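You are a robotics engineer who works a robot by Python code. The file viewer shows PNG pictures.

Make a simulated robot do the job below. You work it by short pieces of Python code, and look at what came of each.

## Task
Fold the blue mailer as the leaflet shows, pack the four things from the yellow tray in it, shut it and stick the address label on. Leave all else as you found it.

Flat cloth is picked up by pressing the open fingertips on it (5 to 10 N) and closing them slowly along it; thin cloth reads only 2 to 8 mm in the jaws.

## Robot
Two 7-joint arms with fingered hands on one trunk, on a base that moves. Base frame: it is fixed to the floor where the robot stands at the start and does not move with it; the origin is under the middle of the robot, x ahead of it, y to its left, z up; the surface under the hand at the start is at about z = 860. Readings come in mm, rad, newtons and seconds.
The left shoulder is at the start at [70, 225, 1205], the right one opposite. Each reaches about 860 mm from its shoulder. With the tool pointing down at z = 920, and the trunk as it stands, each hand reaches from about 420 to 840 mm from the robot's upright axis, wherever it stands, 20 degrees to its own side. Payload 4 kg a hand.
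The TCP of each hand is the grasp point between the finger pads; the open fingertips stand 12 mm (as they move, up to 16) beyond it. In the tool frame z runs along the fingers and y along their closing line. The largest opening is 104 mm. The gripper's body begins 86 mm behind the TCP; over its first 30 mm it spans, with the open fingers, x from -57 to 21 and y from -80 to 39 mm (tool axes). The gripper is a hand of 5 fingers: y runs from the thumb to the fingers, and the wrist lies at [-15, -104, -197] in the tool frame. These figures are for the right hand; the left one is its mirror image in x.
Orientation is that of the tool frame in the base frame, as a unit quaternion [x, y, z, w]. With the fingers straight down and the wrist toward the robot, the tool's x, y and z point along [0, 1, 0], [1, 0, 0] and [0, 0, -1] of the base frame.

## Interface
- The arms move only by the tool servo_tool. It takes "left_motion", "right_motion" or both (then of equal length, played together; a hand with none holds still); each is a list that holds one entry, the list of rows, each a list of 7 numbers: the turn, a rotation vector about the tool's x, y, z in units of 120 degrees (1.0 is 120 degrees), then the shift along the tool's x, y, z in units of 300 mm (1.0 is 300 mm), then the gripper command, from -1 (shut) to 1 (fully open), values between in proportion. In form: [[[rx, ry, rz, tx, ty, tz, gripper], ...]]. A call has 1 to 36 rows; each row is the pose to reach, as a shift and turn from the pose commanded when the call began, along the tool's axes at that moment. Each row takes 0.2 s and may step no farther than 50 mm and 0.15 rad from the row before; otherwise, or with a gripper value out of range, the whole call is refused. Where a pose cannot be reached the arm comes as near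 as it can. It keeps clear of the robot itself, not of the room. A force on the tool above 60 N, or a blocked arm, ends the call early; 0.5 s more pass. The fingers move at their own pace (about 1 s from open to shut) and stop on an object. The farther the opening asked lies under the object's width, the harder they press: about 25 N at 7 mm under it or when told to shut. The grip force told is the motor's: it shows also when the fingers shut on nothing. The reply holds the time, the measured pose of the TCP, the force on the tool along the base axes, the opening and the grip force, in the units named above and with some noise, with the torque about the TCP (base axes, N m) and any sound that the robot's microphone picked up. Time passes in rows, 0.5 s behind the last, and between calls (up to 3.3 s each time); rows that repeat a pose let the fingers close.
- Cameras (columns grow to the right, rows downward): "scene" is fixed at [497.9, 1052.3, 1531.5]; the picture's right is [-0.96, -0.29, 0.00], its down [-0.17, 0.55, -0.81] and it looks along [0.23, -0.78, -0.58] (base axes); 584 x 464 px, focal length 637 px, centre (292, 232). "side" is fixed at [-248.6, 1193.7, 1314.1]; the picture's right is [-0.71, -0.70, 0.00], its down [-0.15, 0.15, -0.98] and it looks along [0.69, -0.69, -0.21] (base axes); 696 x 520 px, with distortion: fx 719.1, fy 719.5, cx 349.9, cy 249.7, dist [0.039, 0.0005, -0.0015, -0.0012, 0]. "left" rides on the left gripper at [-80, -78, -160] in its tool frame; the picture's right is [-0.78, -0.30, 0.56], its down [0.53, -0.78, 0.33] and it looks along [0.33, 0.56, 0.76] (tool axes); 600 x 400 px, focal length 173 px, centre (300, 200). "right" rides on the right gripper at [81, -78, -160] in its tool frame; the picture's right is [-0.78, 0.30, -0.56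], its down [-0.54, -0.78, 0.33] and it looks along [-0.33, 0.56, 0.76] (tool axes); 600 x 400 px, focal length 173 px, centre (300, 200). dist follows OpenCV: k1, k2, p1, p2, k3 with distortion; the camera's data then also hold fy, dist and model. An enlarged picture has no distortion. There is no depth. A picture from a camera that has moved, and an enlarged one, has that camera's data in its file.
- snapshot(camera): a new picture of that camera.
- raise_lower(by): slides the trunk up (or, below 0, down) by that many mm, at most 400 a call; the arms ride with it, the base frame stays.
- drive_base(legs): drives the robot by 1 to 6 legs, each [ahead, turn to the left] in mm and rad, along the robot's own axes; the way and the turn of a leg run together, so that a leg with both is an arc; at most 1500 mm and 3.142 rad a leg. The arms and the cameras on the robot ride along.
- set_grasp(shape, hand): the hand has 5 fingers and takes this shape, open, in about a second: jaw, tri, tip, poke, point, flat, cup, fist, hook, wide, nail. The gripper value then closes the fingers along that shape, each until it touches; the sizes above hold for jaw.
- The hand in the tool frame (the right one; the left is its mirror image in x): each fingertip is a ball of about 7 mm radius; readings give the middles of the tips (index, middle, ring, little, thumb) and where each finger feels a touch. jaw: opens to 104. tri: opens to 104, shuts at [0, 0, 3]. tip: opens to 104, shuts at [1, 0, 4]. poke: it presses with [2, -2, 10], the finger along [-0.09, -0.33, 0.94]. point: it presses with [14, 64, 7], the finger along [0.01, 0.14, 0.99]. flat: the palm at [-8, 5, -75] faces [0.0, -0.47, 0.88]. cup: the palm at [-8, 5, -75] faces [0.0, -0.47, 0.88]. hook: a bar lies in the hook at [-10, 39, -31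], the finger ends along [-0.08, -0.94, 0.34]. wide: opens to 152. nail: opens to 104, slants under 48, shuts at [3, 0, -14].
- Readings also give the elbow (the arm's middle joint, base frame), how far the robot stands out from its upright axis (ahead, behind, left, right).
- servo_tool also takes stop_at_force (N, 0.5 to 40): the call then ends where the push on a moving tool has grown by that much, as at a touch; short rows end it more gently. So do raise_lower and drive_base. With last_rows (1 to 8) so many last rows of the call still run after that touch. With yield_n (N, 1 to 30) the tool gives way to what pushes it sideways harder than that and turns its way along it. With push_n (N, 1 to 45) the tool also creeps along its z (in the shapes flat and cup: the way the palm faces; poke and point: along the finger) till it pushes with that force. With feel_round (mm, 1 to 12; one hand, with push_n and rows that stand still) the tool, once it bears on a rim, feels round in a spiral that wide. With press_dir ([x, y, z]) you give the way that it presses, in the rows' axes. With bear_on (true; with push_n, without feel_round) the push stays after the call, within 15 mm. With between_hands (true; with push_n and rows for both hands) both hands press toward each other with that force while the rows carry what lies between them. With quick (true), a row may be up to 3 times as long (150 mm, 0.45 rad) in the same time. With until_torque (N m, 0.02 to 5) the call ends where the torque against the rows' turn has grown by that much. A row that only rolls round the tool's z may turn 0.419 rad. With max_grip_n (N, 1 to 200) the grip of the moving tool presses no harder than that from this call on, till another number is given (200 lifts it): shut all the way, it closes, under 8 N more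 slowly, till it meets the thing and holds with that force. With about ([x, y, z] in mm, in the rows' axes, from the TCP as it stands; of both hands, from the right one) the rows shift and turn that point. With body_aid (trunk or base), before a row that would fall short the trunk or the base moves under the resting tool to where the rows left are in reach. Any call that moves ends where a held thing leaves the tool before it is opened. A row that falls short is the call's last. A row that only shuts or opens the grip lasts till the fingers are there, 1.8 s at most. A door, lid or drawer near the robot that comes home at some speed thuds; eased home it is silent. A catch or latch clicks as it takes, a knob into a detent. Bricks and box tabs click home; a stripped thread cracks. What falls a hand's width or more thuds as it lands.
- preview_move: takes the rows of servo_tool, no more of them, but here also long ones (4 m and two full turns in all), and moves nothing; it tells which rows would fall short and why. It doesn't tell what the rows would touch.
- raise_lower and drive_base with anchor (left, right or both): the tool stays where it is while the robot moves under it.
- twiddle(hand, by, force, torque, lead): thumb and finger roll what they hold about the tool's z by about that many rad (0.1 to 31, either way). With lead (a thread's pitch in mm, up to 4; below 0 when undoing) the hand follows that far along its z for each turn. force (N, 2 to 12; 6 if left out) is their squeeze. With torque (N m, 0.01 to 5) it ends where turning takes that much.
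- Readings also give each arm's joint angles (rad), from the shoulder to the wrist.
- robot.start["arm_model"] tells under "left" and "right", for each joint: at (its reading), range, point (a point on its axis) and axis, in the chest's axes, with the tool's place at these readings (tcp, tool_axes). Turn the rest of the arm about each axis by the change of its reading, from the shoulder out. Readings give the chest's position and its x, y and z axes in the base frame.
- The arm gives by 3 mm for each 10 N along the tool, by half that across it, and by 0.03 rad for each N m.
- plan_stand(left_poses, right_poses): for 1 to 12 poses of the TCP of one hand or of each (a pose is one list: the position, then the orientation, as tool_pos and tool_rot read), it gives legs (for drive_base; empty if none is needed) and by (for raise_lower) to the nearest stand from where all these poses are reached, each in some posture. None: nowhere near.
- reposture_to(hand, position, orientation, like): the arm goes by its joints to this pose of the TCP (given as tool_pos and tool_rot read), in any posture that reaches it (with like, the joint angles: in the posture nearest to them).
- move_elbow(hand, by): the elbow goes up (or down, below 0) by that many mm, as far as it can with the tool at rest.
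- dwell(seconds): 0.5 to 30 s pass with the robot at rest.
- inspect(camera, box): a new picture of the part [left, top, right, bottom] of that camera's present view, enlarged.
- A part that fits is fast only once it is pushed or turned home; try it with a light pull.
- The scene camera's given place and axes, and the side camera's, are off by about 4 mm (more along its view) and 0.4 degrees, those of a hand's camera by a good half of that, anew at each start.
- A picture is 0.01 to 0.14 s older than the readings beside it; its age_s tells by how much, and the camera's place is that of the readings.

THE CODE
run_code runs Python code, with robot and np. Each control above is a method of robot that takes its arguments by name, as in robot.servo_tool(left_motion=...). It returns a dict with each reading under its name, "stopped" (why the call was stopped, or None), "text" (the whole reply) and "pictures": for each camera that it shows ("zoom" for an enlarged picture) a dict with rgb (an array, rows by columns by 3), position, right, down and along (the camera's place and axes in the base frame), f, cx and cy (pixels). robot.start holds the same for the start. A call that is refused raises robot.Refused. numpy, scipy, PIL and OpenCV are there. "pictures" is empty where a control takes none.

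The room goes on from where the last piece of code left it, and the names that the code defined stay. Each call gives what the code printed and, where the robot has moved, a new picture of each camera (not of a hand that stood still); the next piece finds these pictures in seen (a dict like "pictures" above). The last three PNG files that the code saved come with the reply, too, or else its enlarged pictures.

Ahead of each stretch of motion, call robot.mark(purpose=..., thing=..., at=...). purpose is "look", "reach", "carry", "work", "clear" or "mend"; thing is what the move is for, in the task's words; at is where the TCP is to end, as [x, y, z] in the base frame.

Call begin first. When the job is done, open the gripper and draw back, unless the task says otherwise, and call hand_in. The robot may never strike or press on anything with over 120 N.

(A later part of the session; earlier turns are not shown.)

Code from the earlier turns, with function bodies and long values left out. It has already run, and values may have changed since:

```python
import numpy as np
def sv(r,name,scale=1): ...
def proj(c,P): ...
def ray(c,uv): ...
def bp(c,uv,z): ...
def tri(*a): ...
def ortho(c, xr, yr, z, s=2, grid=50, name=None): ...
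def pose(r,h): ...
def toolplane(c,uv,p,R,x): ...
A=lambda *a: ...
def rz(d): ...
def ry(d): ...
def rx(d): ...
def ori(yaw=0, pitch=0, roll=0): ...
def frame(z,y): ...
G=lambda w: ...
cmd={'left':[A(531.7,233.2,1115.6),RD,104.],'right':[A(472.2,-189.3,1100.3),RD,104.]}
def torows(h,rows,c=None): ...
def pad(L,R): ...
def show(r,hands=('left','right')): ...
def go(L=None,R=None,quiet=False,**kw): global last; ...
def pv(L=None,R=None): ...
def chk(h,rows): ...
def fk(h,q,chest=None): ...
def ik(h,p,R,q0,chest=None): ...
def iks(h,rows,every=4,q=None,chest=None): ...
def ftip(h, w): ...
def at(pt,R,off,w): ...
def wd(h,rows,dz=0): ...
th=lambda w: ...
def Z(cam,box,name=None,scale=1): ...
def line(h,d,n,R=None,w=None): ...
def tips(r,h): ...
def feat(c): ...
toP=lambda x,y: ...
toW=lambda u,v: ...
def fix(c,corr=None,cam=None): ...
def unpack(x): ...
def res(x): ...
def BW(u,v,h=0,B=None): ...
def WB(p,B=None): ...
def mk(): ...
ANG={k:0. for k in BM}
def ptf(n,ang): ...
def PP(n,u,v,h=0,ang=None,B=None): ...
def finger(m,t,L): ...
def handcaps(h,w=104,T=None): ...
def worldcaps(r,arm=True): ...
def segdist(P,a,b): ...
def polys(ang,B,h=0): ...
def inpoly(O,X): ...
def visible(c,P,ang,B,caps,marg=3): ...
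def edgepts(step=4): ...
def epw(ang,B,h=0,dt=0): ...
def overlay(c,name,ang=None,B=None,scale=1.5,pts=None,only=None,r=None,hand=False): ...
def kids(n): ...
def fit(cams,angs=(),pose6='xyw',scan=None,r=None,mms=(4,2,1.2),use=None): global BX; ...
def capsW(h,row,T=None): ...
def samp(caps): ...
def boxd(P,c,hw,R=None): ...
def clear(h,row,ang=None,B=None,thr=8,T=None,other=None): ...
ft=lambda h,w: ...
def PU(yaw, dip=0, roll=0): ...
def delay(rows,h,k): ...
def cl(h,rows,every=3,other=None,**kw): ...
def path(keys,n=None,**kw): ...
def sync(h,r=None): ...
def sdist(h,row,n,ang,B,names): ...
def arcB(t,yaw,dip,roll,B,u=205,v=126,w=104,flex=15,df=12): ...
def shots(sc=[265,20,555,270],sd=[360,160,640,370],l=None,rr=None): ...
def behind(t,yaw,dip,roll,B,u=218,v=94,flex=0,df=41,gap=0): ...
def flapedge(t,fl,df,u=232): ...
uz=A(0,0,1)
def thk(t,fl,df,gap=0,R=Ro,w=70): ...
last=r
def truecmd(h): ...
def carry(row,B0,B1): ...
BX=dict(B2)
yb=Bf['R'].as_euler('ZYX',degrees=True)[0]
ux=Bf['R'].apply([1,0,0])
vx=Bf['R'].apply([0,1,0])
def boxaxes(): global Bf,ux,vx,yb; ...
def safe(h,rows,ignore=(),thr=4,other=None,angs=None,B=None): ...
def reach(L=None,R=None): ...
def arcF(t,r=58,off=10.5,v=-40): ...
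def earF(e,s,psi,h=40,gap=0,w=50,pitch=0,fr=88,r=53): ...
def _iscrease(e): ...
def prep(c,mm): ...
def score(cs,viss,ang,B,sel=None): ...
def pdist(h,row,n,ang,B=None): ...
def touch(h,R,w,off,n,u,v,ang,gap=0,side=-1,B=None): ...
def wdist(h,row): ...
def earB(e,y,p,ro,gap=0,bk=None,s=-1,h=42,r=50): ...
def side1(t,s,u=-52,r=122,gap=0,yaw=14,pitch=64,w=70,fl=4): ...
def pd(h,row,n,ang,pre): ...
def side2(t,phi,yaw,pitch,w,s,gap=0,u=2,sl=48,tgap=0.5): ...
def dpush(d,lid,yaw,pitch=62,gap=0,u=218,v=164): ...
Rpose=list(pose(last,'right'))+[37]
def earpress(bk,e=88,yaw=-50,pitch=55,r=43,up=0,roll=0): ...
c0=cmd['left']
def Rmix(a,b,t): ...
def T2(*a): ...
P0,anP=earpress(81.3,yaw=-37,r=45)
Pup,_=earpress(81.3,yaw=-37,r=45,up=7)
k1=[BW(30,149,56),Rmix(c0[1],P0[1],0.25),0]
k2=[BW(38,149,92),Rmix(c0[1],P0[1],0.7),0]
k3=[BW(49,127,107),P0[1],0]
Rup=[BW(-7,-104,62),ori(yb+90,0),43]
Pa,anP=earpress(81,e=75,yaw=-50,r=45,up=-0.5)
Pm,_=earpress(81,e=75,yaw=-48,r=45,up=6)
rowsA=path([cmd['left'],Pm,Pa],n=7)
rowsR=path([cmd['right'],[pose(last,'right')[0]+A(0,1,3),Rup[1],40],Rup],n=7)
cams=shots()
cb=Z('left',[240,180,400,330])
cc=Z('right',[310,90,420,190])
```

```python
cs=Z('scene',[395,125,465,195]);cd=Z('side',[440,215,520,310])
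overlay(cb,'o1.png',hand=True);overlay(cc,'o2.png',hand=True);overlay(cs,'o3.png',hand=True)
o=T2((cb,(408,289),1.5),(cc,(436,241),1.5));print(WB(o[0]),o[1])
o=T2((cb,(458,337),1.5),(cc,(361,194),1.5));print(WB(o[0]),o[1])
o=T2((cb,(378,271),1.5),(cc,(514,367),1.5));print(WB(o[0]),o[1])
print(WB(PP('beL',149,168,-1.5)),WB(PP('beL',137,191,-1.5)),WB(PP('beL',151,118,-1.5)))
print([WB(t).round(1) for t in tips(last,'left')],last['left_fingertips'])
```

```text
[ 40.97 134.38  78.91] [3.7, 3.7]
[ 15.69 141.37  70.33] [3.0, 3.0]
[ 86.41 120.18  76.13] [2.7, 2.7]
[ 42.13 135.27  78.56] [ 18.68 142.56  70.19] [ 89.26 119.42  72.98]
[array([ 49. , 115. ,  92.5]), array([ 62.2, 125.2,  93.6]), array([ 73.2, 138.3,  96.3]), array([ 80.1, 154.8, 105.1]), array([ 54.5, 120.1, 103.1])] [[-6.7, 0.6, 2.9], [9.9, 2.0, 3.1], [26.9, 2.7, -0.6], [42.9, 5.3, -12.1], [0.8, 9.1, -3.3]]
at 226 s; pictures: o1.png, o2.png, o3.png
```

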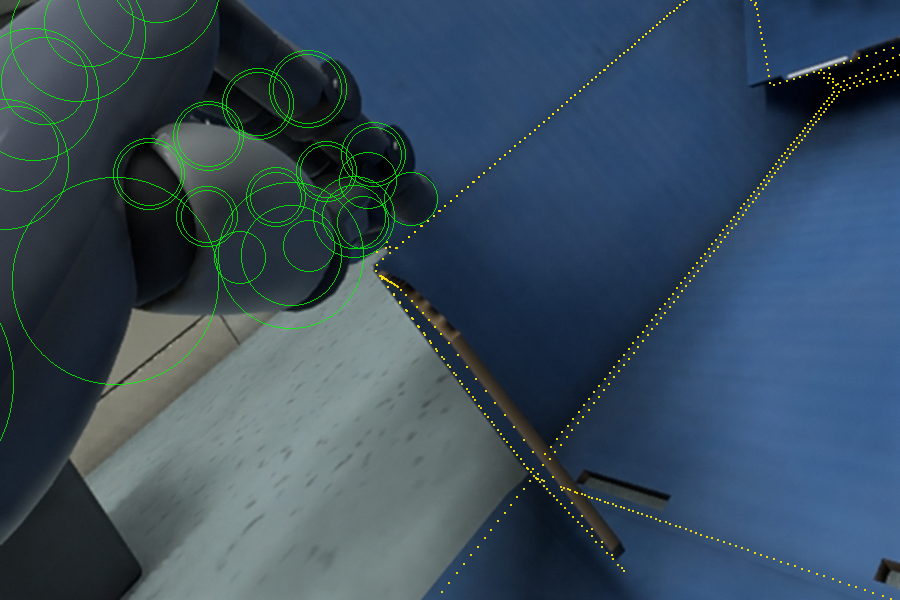

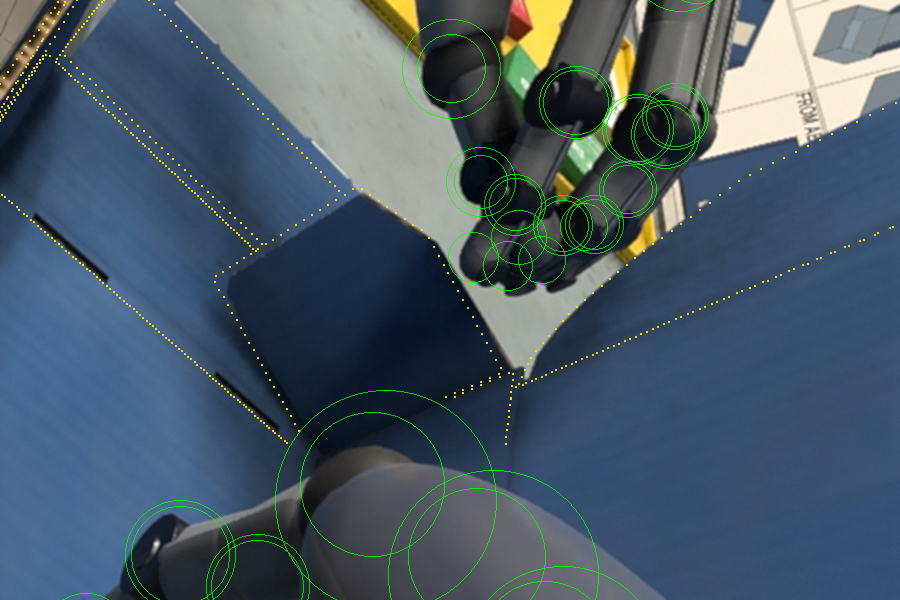

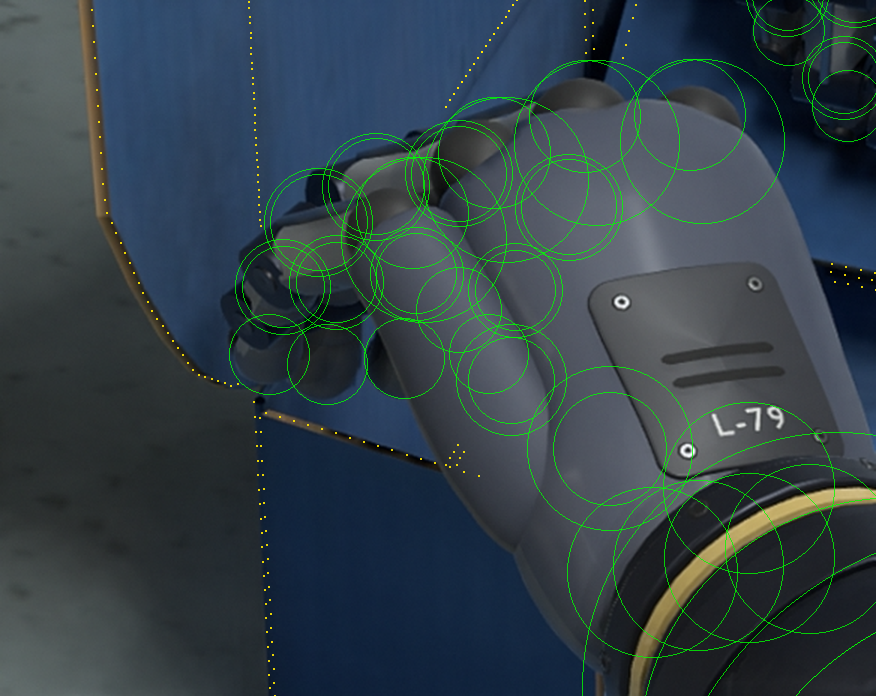

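```python
boxaxes()
def earpress(bk,e=88,yaw=-50,pitch=55,r=43,up=0,roll=0):
    an=dict(ANG,back=bk,beL=e)
    top=PP('beL',151-2*r/50,118+r,-1.5,an)
    return at(top+uz*(8+up),ori(yb+yaw,pitch,roll),A(-0.5,-17,-5),8),an
Ks=[earpress(81,72,r=43,up=1)[0],earpress(84,73,r=43,up=-1.5)[0],earpress(89,75,r=43,up=-2.5)[0]]
for k in Ks: print(WB(k[0]))
rows=path([cmd['left'],Ks[0]],n=3)+path(Ks,n=6)
robot.mark(purpose='mend',thing='back wall of the blue mailer',at=[float(x) for x in Ks[-1][0]])
r=go(L=rows+[rows[-1]]*2)
print(last['left_fingertips'],last.get('left_mean force'))
cams=shots()
fit(cams,angs=('back','lid','beL'),scan={'back':(78,95)})
overlay(cams[0],'o1.png');
cb=Z('left',[240,180,400,330]);overlay(cb,'o2.png');cc=Z('right',[310,90,420,190]);overlay(cc,'o3.png')
```

```text
[ 57.66 122.43  97.77]
[ 53.38 121.72  93.69]
[ 46.4  120.29  89.54]
t 228.5 stopped: None
  left p [549.6 -10.1 951.4] dp [-0.83 -0.14 -0.64] dR [-0.  -0.2  0.5] F [0.8, -0.5, 0.7] T [-0.02, -0.02, 0.01] w 4.2 gf 0.1 q [ 0.24  0.23 -0.49  1.26 -0.94  0.67  1.21]
  right p [ 464.3 -224.2  925.4] dp [-0.27  0.48  0.9 ] dR [-0.3  0.4 -0.1] F [0.3, -1.0, -0.1] T [0.02, 0.02, -0.05] w 38.9 gf 0.2 q [ 0.39  0.76 -0.6   1.59  1.41 -1.22 -1.11]
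   | left_mean force: [-0.1, -0.09, -0.35]
   | right_mean force: [-0.23, -0.43, 0.28]
   | right_touch: [[5.5, 21.5, 9.5], -, -, -, [0.5, -16.6, 2.2]]
   | left joints allow a turn about the tool's z of: [4.014, -2.618]
[[-5.9, 0.1, 1.3], [11.3, 5.0, 0.3], [27.1, 12.4, 0.4], [41.7, 13.8, -12.2], [1.4, 9.2, -3.3]] [-0.1, -0.09, -0.35]
box [ 485.23 -120.9   862.5 ] [-8.78  0.    0.  ] {'front': np.float64(86.5), 'back': np.float64(79.7), 'lid': np.float64(1.2), 'tuck': np.float64(-1.9), 'beL': np.float64(72.3), 'dustL': np.float64(-5.3), 'feR': 91, 'beR': 91, 'outR': np.float64(83.5), 'spR': np.float64(61.0), 'inR': np.float64(82.9)}
at 229 s; pictures: scene, right, left, side, o1.png, o2.png, o3.png
```

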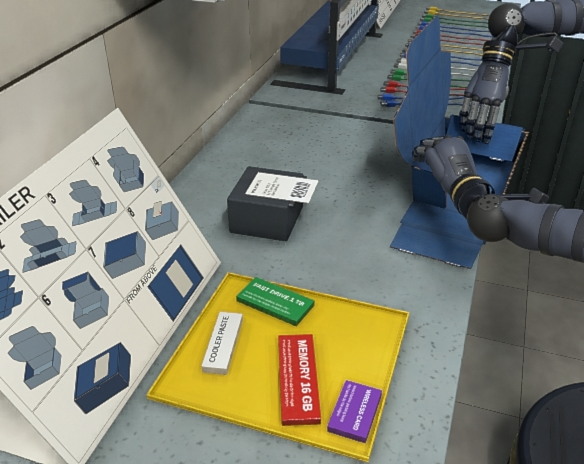

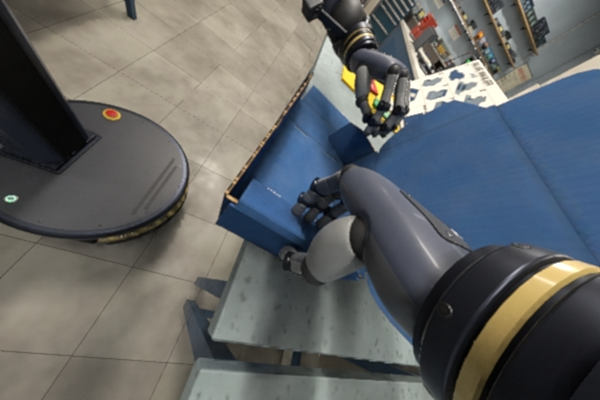

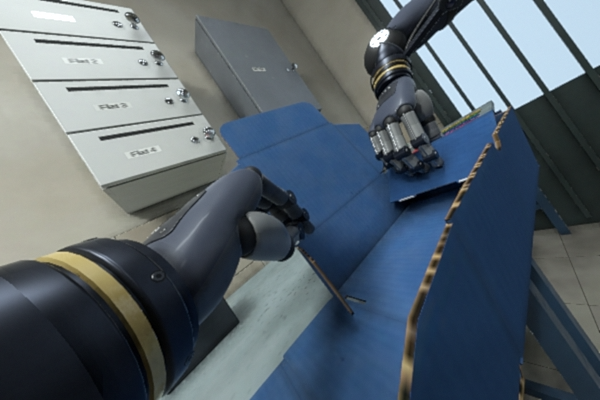

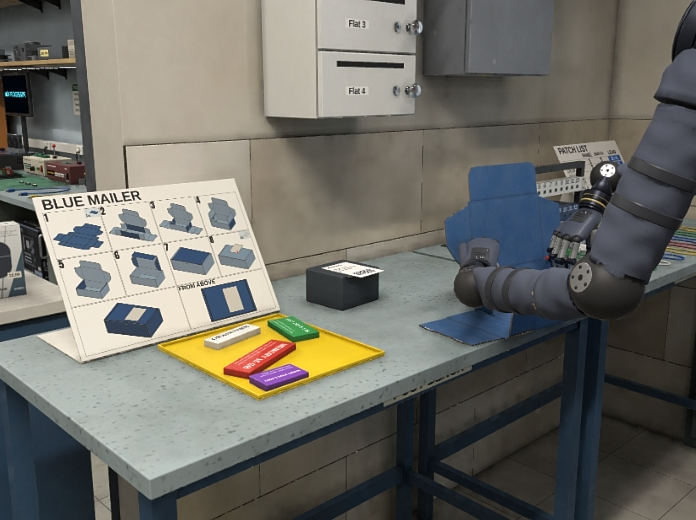

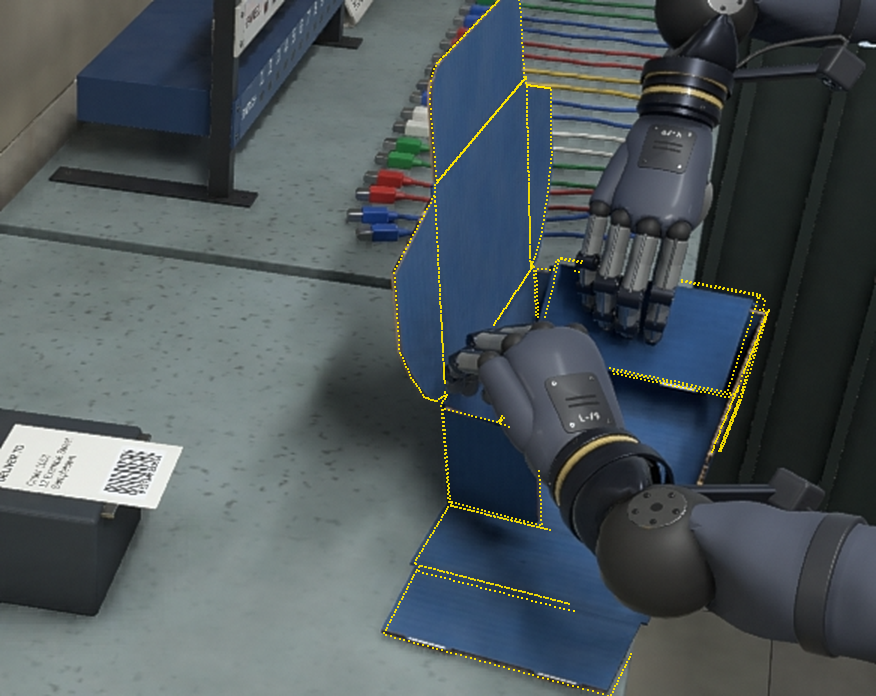

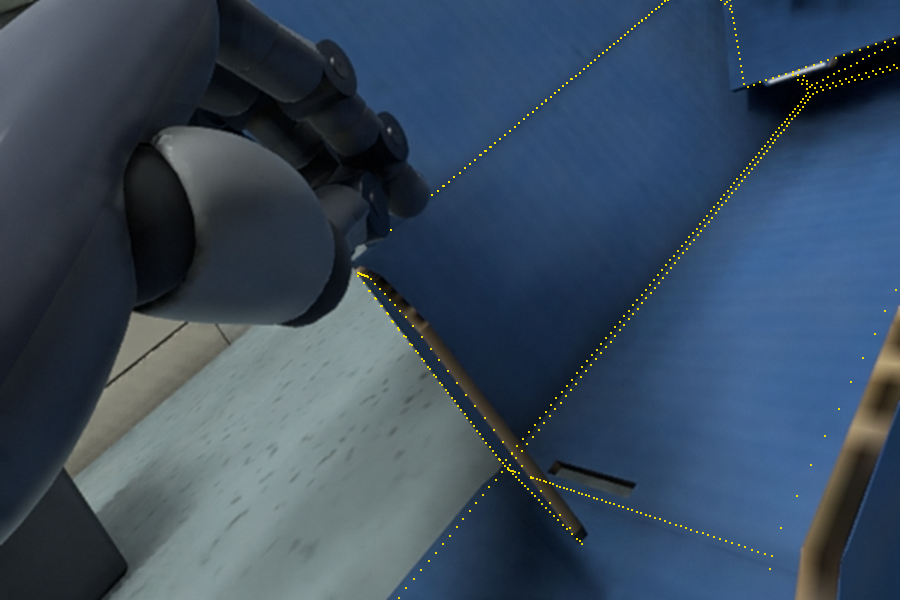

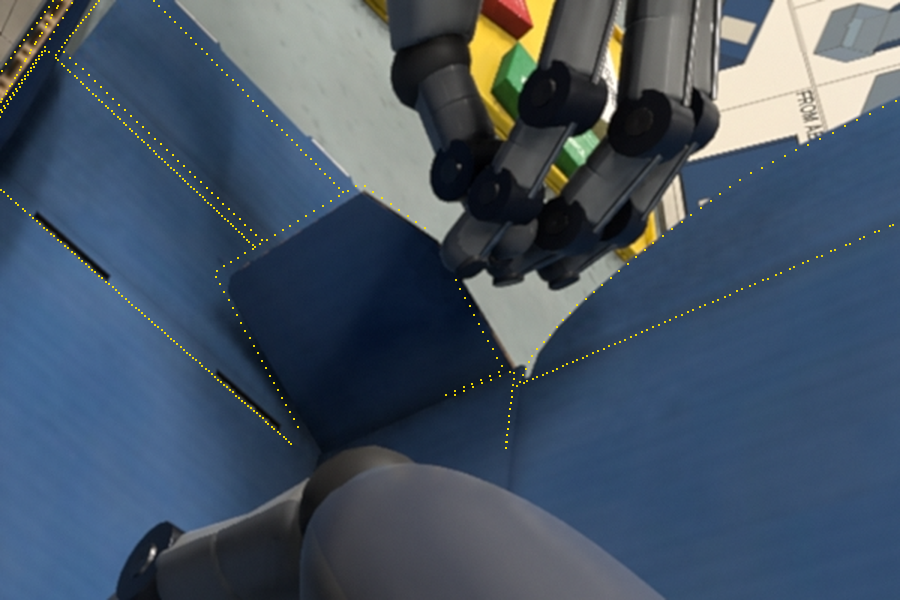

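```python
ANG.update(back=80.7,lid=0); BX['p'][:2]=[486.2,-121.4]; boxaxes()
for c in handcaps('left',28):
    if c[0].startswith('th'): print(c[0],np.round(c[1]),np.round(c[2]),c[3])
def earpress(bk,e=88,yaw=-50,pitch=55,r=43,up=0,roll=0,w=28):
    an=dict(ANG,back=bk,beL=e)
    top=PP('beL',151-2*r/50,118+r,-1.5,an)
    c=[c for c in handcaps('left',w) if c[0]=='th3'][0]
    return at(top+uz*(8+up),ori(yb+yaw,pitch,roll),0.5*(c[1]+c[2]),w),an
for pt in (55,60,65):
  for bk,e in ((80.7,72),(90,75)):
    row,an=earpress(bk,e,pitch=pt,r=43); print(pt,bk,WB(row[0]),clear('left',row,ang=an,thr=20,other=Rpose))
```

```text
th1 [ -3. -33. -95.] [ -2. -33. -50.] 14.5
th2 [ -2. -33. -50.] [ -1. -29. -16.] 10
th3 [ -1. -29. -16.] [ -0. -22.   3.] 7.8
55 80.7 [ 61.95 117.49 102.79] {'lid': ('mid3', 8.8), 'beL': ('th3', -0.8), 'dustL': ('lit3', -1.4)}
55 90 [ 49.02 115.35  97.21] {'lid': ('mid2', 2.0), 'beL': ('th3', -1.5), 'dustL': ('lit2', -8.5)}
60 80.7 [ 60.95 118.67 104.48] {'lid': ('mid3', 11.6), 'beL': ('th3', -0.3), 'dustL': ('lit3', 1.6)}
60 90 [ 48.03 116.54  98.9 ] {'lid': ('mid3', 4.6), 'beL': ('th3', -0.9), 'dustL': ('lit3', -7.1)}
65 80.7 [ 59.86 119.97 106.03] {'lid': ('mid3', 14.6), 'beL': ('th2', -0.9), 'dustL': ('lit3', 4.6)}
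65 90 [ 46.94 117.84 100.44] {'lid': ('mid3', 7.3), 'beL': ('th3', -0.3), 'dustL': ('lit3', -4.2)}
at 229 s; pictures: none, as the robot has not moved
```

```python
kw=dict(yaw=-42,pitch=64,r=45,w=24)
Ks=[earpress(80.7,72,up=4,**kw)[0],earpress(81,72,up=-0.5,**kw)[0],earpress(84,73,up=-2,**kw)[0],earpress(88,75,up=-2.5,**kw)[0]]
print(clear('left',Ks[-1],ang=dict(ANG,back=88,beL=75),thr=20,other=Rpose))
k0=[cmd['left'][0]+A(0,0,9),cmd['left'][1],12]
Kw=[Ks[0][0]+A(0,0,3),Ks[0][1],30]
rowsA=path([cmd['left'],k0,Kw,Ks[0]],n=6)
if reach(L=rowsA):
    robot.mark(purpose='mend',thing='back wall of the blue mailer',at=[float(x) for x in Ks[-1][0]])
    r=go(L=rowsA)
    print(last['left_fingertips'])
    if last['left_fingertips'][4][1]<-12:
        rows=path(Ks,n=7)
        r=go(L=rows+[rows[-1]]*2)
        print(last['left_fingertips'],last.get('left_mean force'))
    cams=shots()
    fit(cams,angs=('back','lid','beL'),scan={'back':(78,95)})
    overlay(cams[0],'o1.png');
    cb=Z('left',[240,180,400,330]);overlay(cb,'o2.png');cc=Z('right',[310,90,420,190]);overlay(cc,'o3.png')
```

```text
{'lid': ('mid3', 11.7), 'beL': ('th3', -2.7), 'dustL': ('ring3', 2.4)}
t 230.2 stopped: None
  left p [562.1  -9.1 971.5] dp [-1.4   0.21  0.54] dR [0.2 0.  0.2] F [0.4, -0.5, 0.3] T [0.01, -0.01, -0.01] w 23.3 gf 0.1 q [ 0.17  0.11 -0.34  1.24 -0.85  0.71  1.  ]
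  right p [ 464.5 -224.   925.6] dp [-0.07  0.68  1.1 ] dR [-0.3  0.3 -0.1] F [0.8, -0.3, -0.3] T [0.01, -0.01, 0.0] w 40.1 gf 0.1 q [ 0.39  0.76 -0.6   1.59  1.41 -1.22 -1.11]
   | right_touch: [-, [-14.5, 25.8, 11.3], -, -, [0.5, -16.5, 1.9]]
   | left joints allow a turn about the tool's z of: [3.84, -1.571]
[[-5.9, 18.4, 3.6], [12.5, 18.4, 4.6], [27.1, 19.6, 1.2], [41.9, 20.9, -12.3], [0.4, -19.7, 3.2]]
t 232.4 stopped: None
  left p [552.4  -8.4 961.2] dp [-0.46  1.52  1.17] dR [0.4 0.1 0.2] F [-0.6, 0.5, 3.4] T [0.05, 0.05, 0.01] w 23.9 gf 0.2 q [ 0.14  0.1  -0.34  1.23 -0.84  0.73  0.97]
  right p [ 464.1 -224.2  925.6] dp [-0.47  0.48  1.1 ] dR [-0.3  0.3 -0.1] F [-0.3, -0.3, -0.3] T [0.01, -0.02, 0.0] w 41.5 gf 0.0 q [ 0.39  0.76 -0.6   1.59  1.41 -1.22 -1.11]
   | left_mean force: [-0.38, 0.06, 2.71]
   | left_touch: [-, -, -, -, [1.1, -29.0, -0.6]]
   | right_mean force: [0.19, -0.12, 0.67]
   | right_touch: [-, [-13.0, 24.3, 11.7], -, -, [-0.1, -17.2, 0.9]]
   | left joints allow a turn about the tool's z of: [3.84, -1.396]
[[-5.9, 18.4, 3.6], [12.5, 18.4, 4.6], [27.1, 19.6, 1.2], [41.9, 20.9, -12.3], [0.7, -18.0, 3.2]] [-0.38, 0.06, 2.71]
box [ 487.42 -120.84  862.5 ] [-8.58  0.    0.  ] {'front': np.float64(86.5), 'back': np.float64(87.2), 'lid': np.float64(0.5), 'tuck': np.float64(-1.9), 'beL': np.float64(74.9), 'dustL': np.float64(-5.3), 'feR': 91, 'beR': 91, 'outR': np.float64(83.5), 'spR': np.float64(61.0), 'inR': np.float64(82.9)}
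at 232 s; pictures: scene, left, side, o1.png, o2.png, o3.png
```

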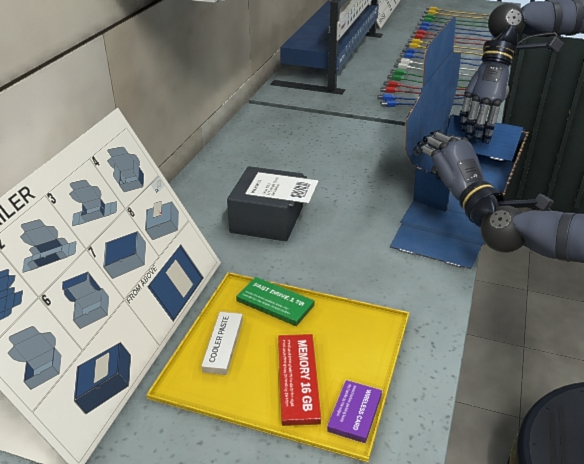

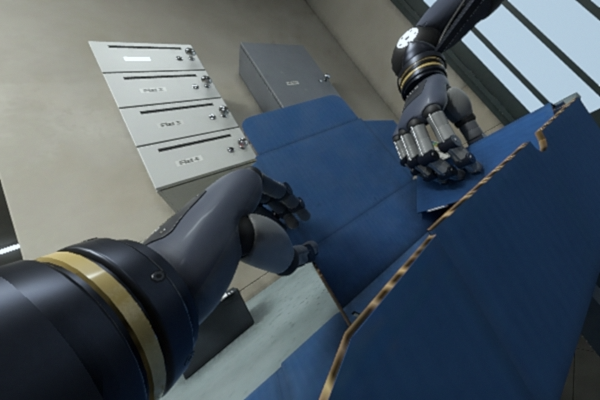

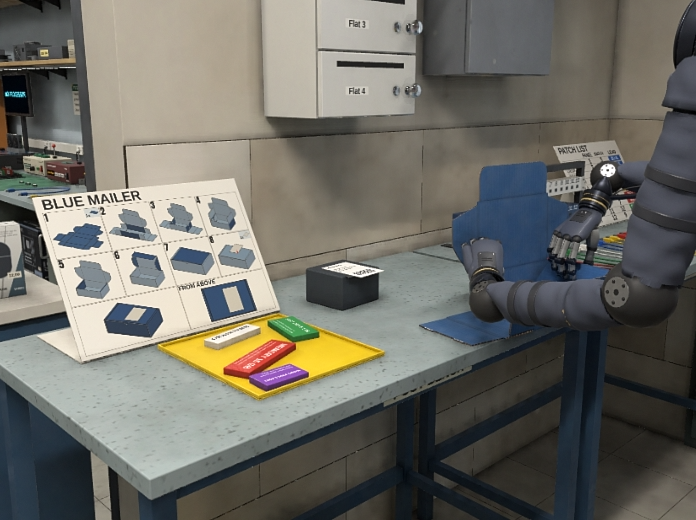

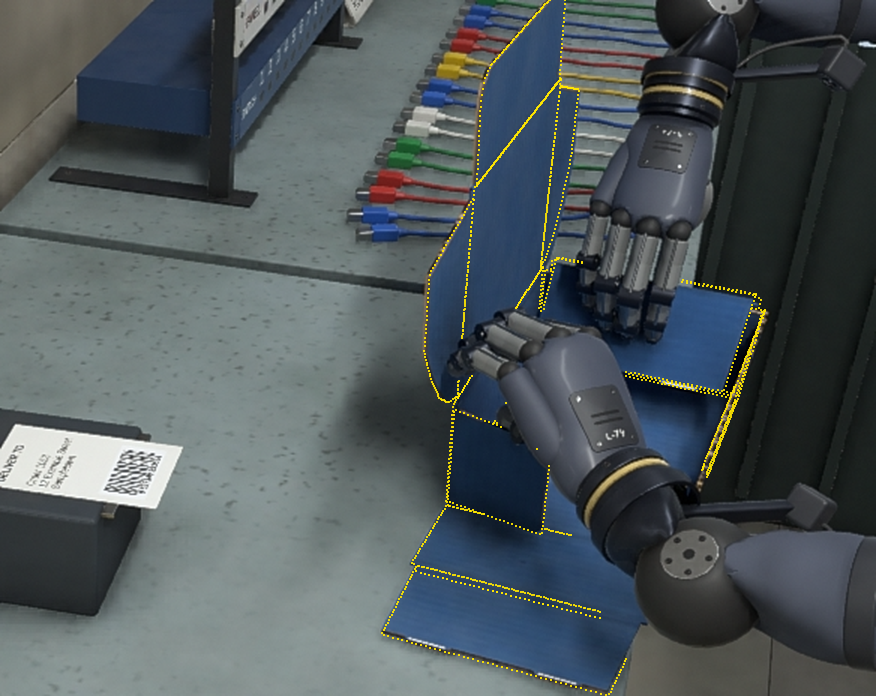

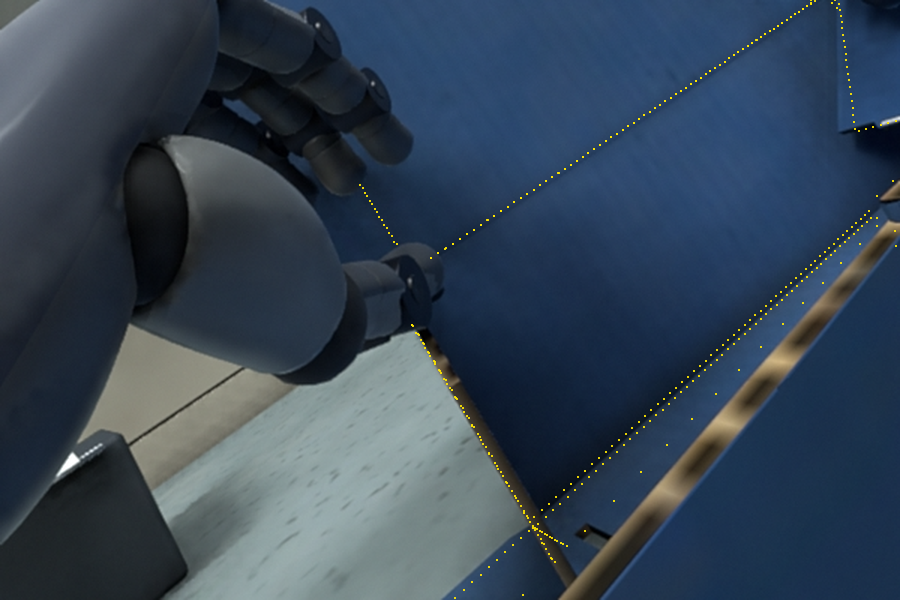

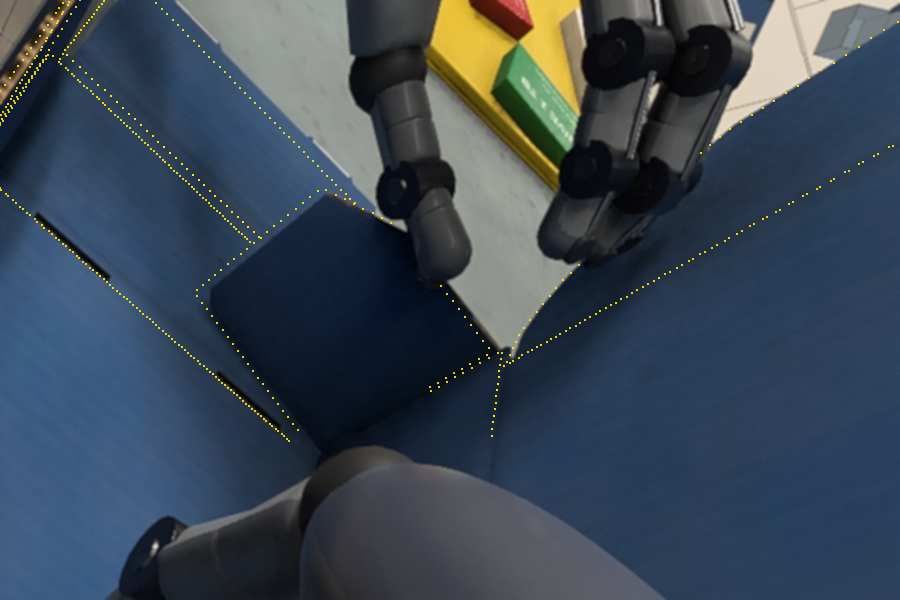

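```python
boxaxes()
c0=cmd['left']
rows=path([c0,[c0[0]-2.5*ux-A(0,0,4),c0[1],24]],n=3)
r=go(L=rows)
an1=dict(ANG,back=89)
KR=[side2(90,phi,90,0,None,-1,sl=sl)[0] for phi,sl in [(140,47),(152,46),(165,45)]]
for k in KR: print(WB(k[0]),k[2])
rowsR=path([cmd['right']]+KR,n=9)
robot.mark(purpose='work',thing='right inner panel of the blue mailer',at=[float(x) for x in KR[-1][0]])
r=go(R=rowsR,stop_at_force=9)
print(WB(pose(last,'right')[0]),[WB(t).round(1) for t in tips(last,'right')])
ca=Z('scene',[425,85,545,175],'s1.png',2)
cb=Z('left',[370,80,540,230],'s2.png',2)
cc=Z('right',[200,160,320,260],'s3.png',1.5)
```

```text
t 233.5 stopped: None
  left p [549.9  -9.  959.2] dp [-0.48  0.55  3.17] dR [ 0.3 -0.1  0.2] F [-1.5, 0.3, 4.7] T [0.04, 0.06, 0.03] w 23.3 gf 0.1 q [ 0.14  0.1  -0.33  1.23 -0.83  0.73  0.96]
  right p [ 464.4 -225.4  925.2] dp [-0.17 -0.72  0.7 ] dR [-0.3  0.3  0. ] F [-0.2, -1.2, 0.8] T [-0.01, -0.03, 0.0] w 38.3 gf 0.0 q [ 0.39  0.76 -0.6   1.59  1.41 -1.22 -1.11]
   | left_touch: [-, -, -, -, [2.8, -27.2, 3.1]]
   | right_touch: [-, -, -, -, [0.4, -16.6, 2.1]]
   | left joints allow a turn about the tool's z of: [3.84, -1.396]
[  -9.   -102.17   56.14] 41.0
[  -9.   -105.34   49.01] 33.0
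[  -9.   -109.77   43.16] 24.0
t 236.2 stopped: None
  left p [550.   -9.2 956.3] dp [-0.38  0.35  0.27] dR [0.2 0.2 0.1] F [0.1, -0.4, 0.5] T [-0.02, 0.03, -0.01] w 24.6 gf 0.1 q [ 0.14  0.1  -0.33  1.22 -0.83  0.73  0.96]
  right p [ 462.8 -227.5  906.7] dp [0.65 0.54 1.04] dR [-0.3  0.3 -0. ] F [0.0, 0.5, 1.4] T [0.02, -0.03, -0.01] w 24.6 gf 0.1 q [ 0.37  0.76 -0.6   1.55  1.4  -1.18 -1.15]
   | right_touch: [[7.2, 11.8, 3.1], [-10.8, 12.5, 2.9], -, -, [1.7, 0.1, -0.5]]
   | right joints allow a turn about the tool's z of: [2.967, -2.443]
[  -8.43 -109.14   44.2 ] [array([-14.8, -91.4,  41.9]), array([  2.3, -91.1,  41.4]), array([ 19.4, -91.6,  43. ]), array([ 32.8, -89.3,  55.8]), array([  -8.8, -116.2,   45.4])]
at 236 s; pictures: scene, right, left, side, s1.png, s2.png, s3.png
```

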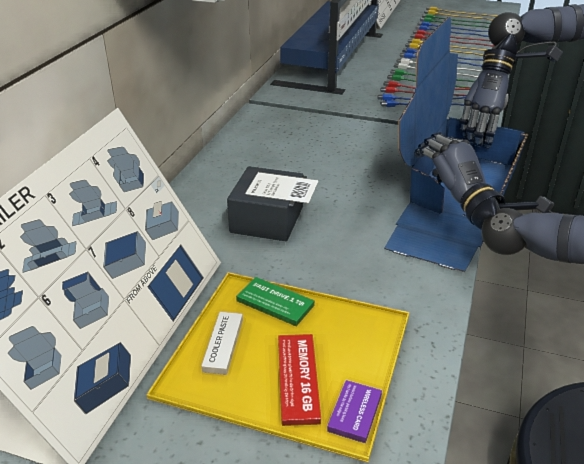

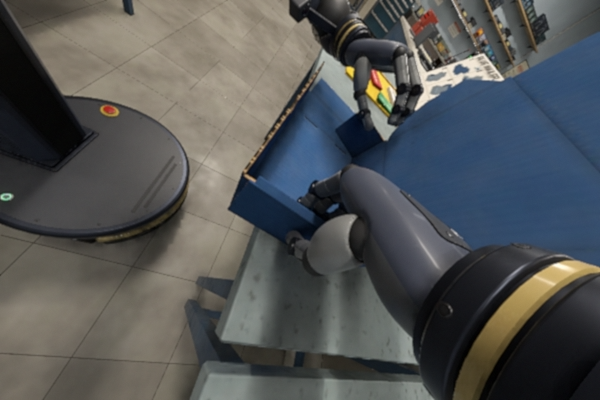

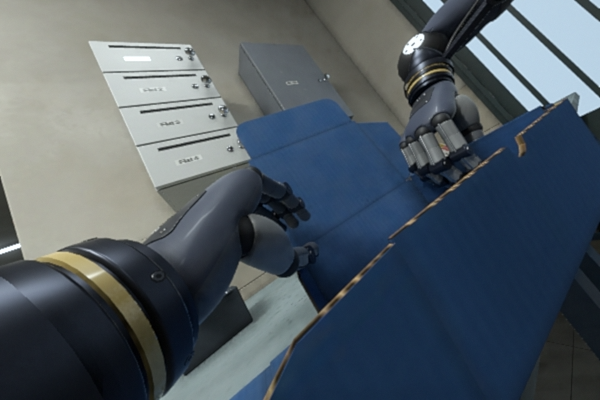

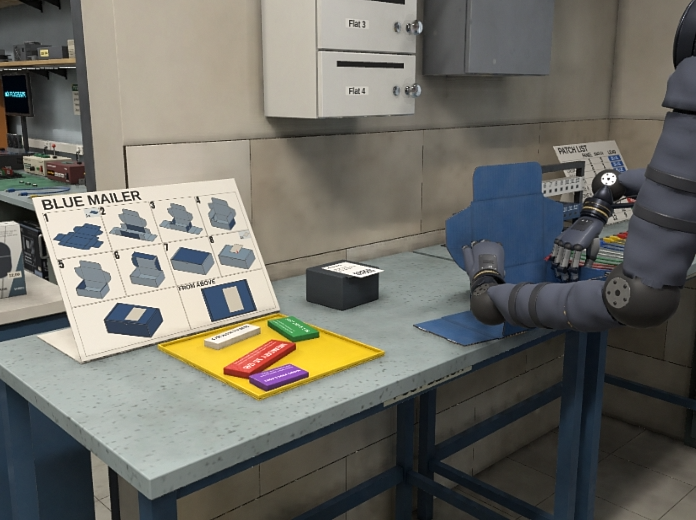

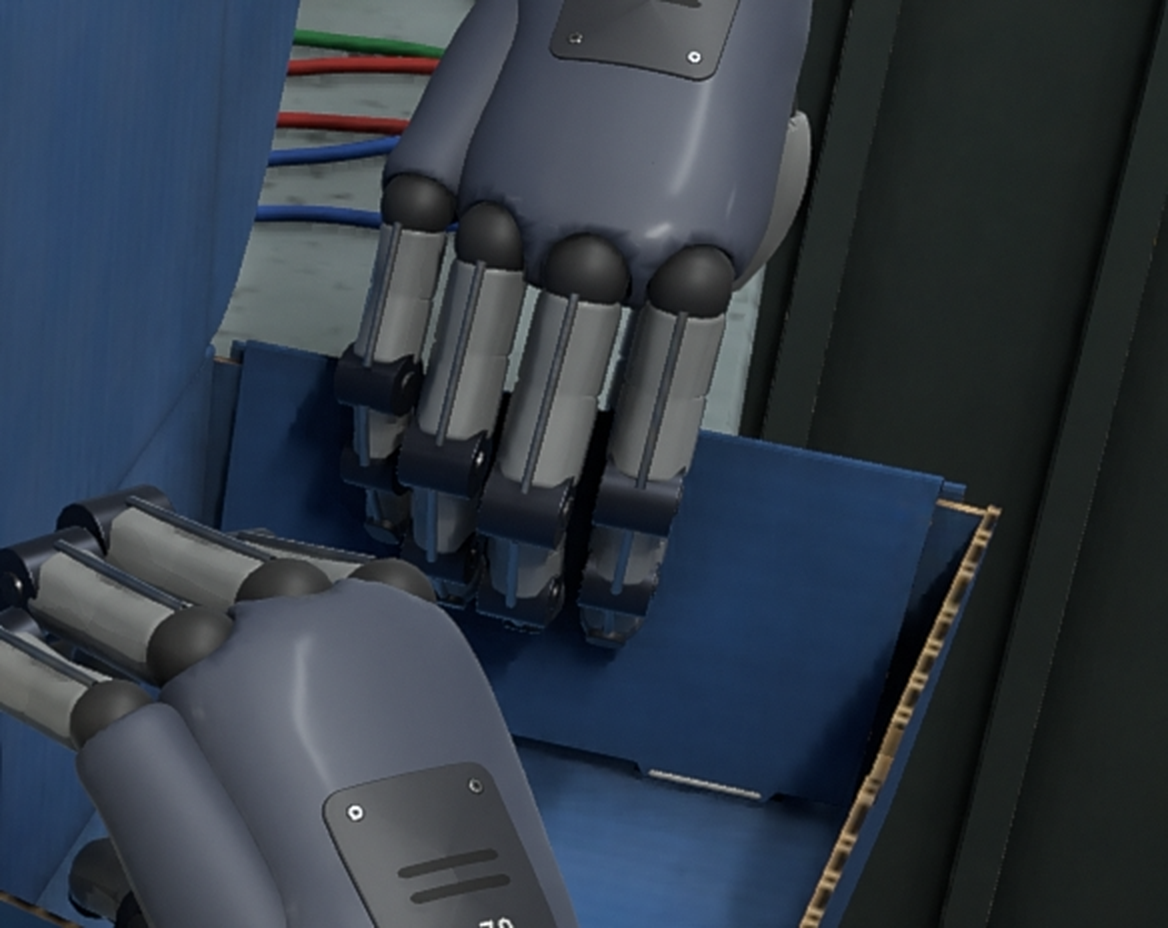

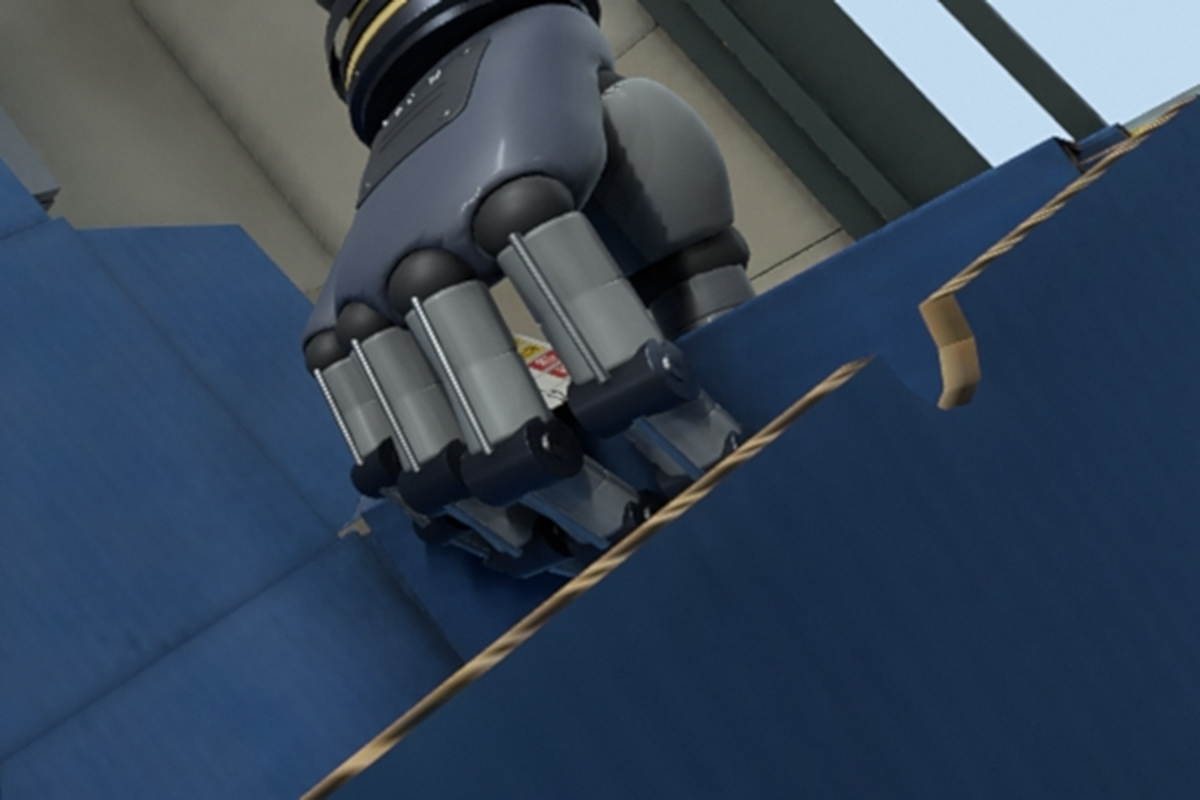

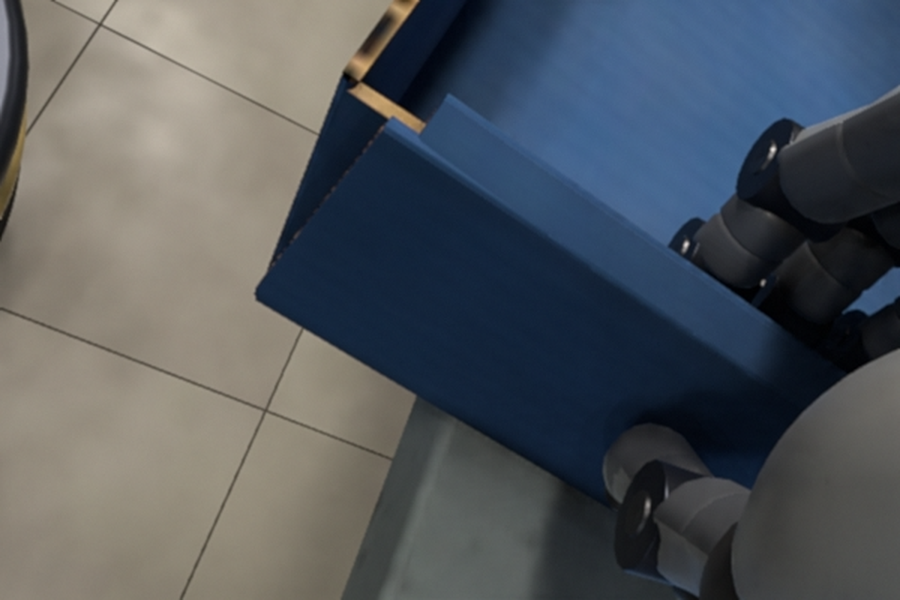

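```python
c0=cmd['right']
tgt=[c0[0]+4*vx-A(0,0,2),c0[1],0]
rowsR=path([c0,tgt],n=4)+[tgt]*4
robot.mark(purpose='work',thing='right inner panel of the blue mailer',at=[float(x) for x in tgt[0]])
r=go(R=rowsR)
print(last['text'][:300], [l for l in last['text'].split('\n') if 'sound' in l or 'click' in l or 'heard' in l])
print(last['right_fingertips'])
cams=shots()
ANG.update(outR=90,spR=88,inR=88,back=85)
BX['p'][:2]+=[3,8]
fit(cams,angs=('back','lid','beL','front'),scan={'back':(78,95)},mms=(8,4,2,1.2))
overlay(cams[0],'o1.png')
ca=Z('scene',[440,100,545,185],'s1.png',2)
cc=Z('right',[200,140,340,260],'s3.png',1.5)
```

```text
t 238.4 stopped: None
  left p [549.8  -9.5 956.3] dp [-0.58  0.05  0.27] dR [0.3 0.1 0.2] F [0.5, 0.0, 0.3] T [0.0, 0.03, 0.01] w 24.6 gf 0.0 q [ 0.14  0.1  -0.33  1.22 -0.83  0.73  0.96]
  right p [ 461.9 -223.7  905. ] dp [-0.84  0.38  1.34] dR [-0.2  0.2 -0. ] F [-0.2, -1.5, 2.9] T [0.03, 0.04, 0.07] w 15.0 gf 25.4 q [ 0.37  0.75 -0.61  1.55  1.4  -1.18 -1.14]
   | left_mean force: [-0.14, 0.26, -0.16]
   | right_mean force: [-0.54, -1.17, 3.26]
   | right_touch: [[7.1, 9.8, 3.9], [-10.9, 8.6, 2.8], [-26.8, 8.8, 0.2], -, [1.4, 0.3, -0.8]]
   | right joints allow a turn about the tool's z of: [2.793, -2.443]
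time_s: 238.4
left_tool_pos: [549.8, -9.5, 956.3]
left_tool_rot: [0.8, 0.286, 0.179, 0.497]
left_force: [0.5, 0.0, 0.3]
left_mean force: [-0.14, 0.26, -0.16]
left_torque: [0.0, 0.03, 0.01]
left_gripper_width: 24.6
left_grasp_force: 0.0
left_shape: jaw
left_fingertips: [[-5.9, 18.4, 3.6], [12.5, 18.4 []
[[6.8, 14.5, 2.7], [-10.7, 14.0, 3.2], [-27.2, 13.8, 0.8], [-42.9, 15.6, -11.9], [0.9, -4.6, 0.0]]
box [ 491.27 -106.13  862.5 ] [-10.92   0.     0.  ] {'front': np.float64(87.2), 'back': np.float64(85.4), 'lid': np.float64(0.7), 'tuck': np.float64(-1.9), 'beL': np.float64(71.5), 'dustL': np.float64(-5.3), 'feR': 91, 'beR': 91, 'outR': 90, 'spR': 88, 'inR': 88}
at 238 s; pictures: scene, right, side, o1.png, s1.png, s3.png
```

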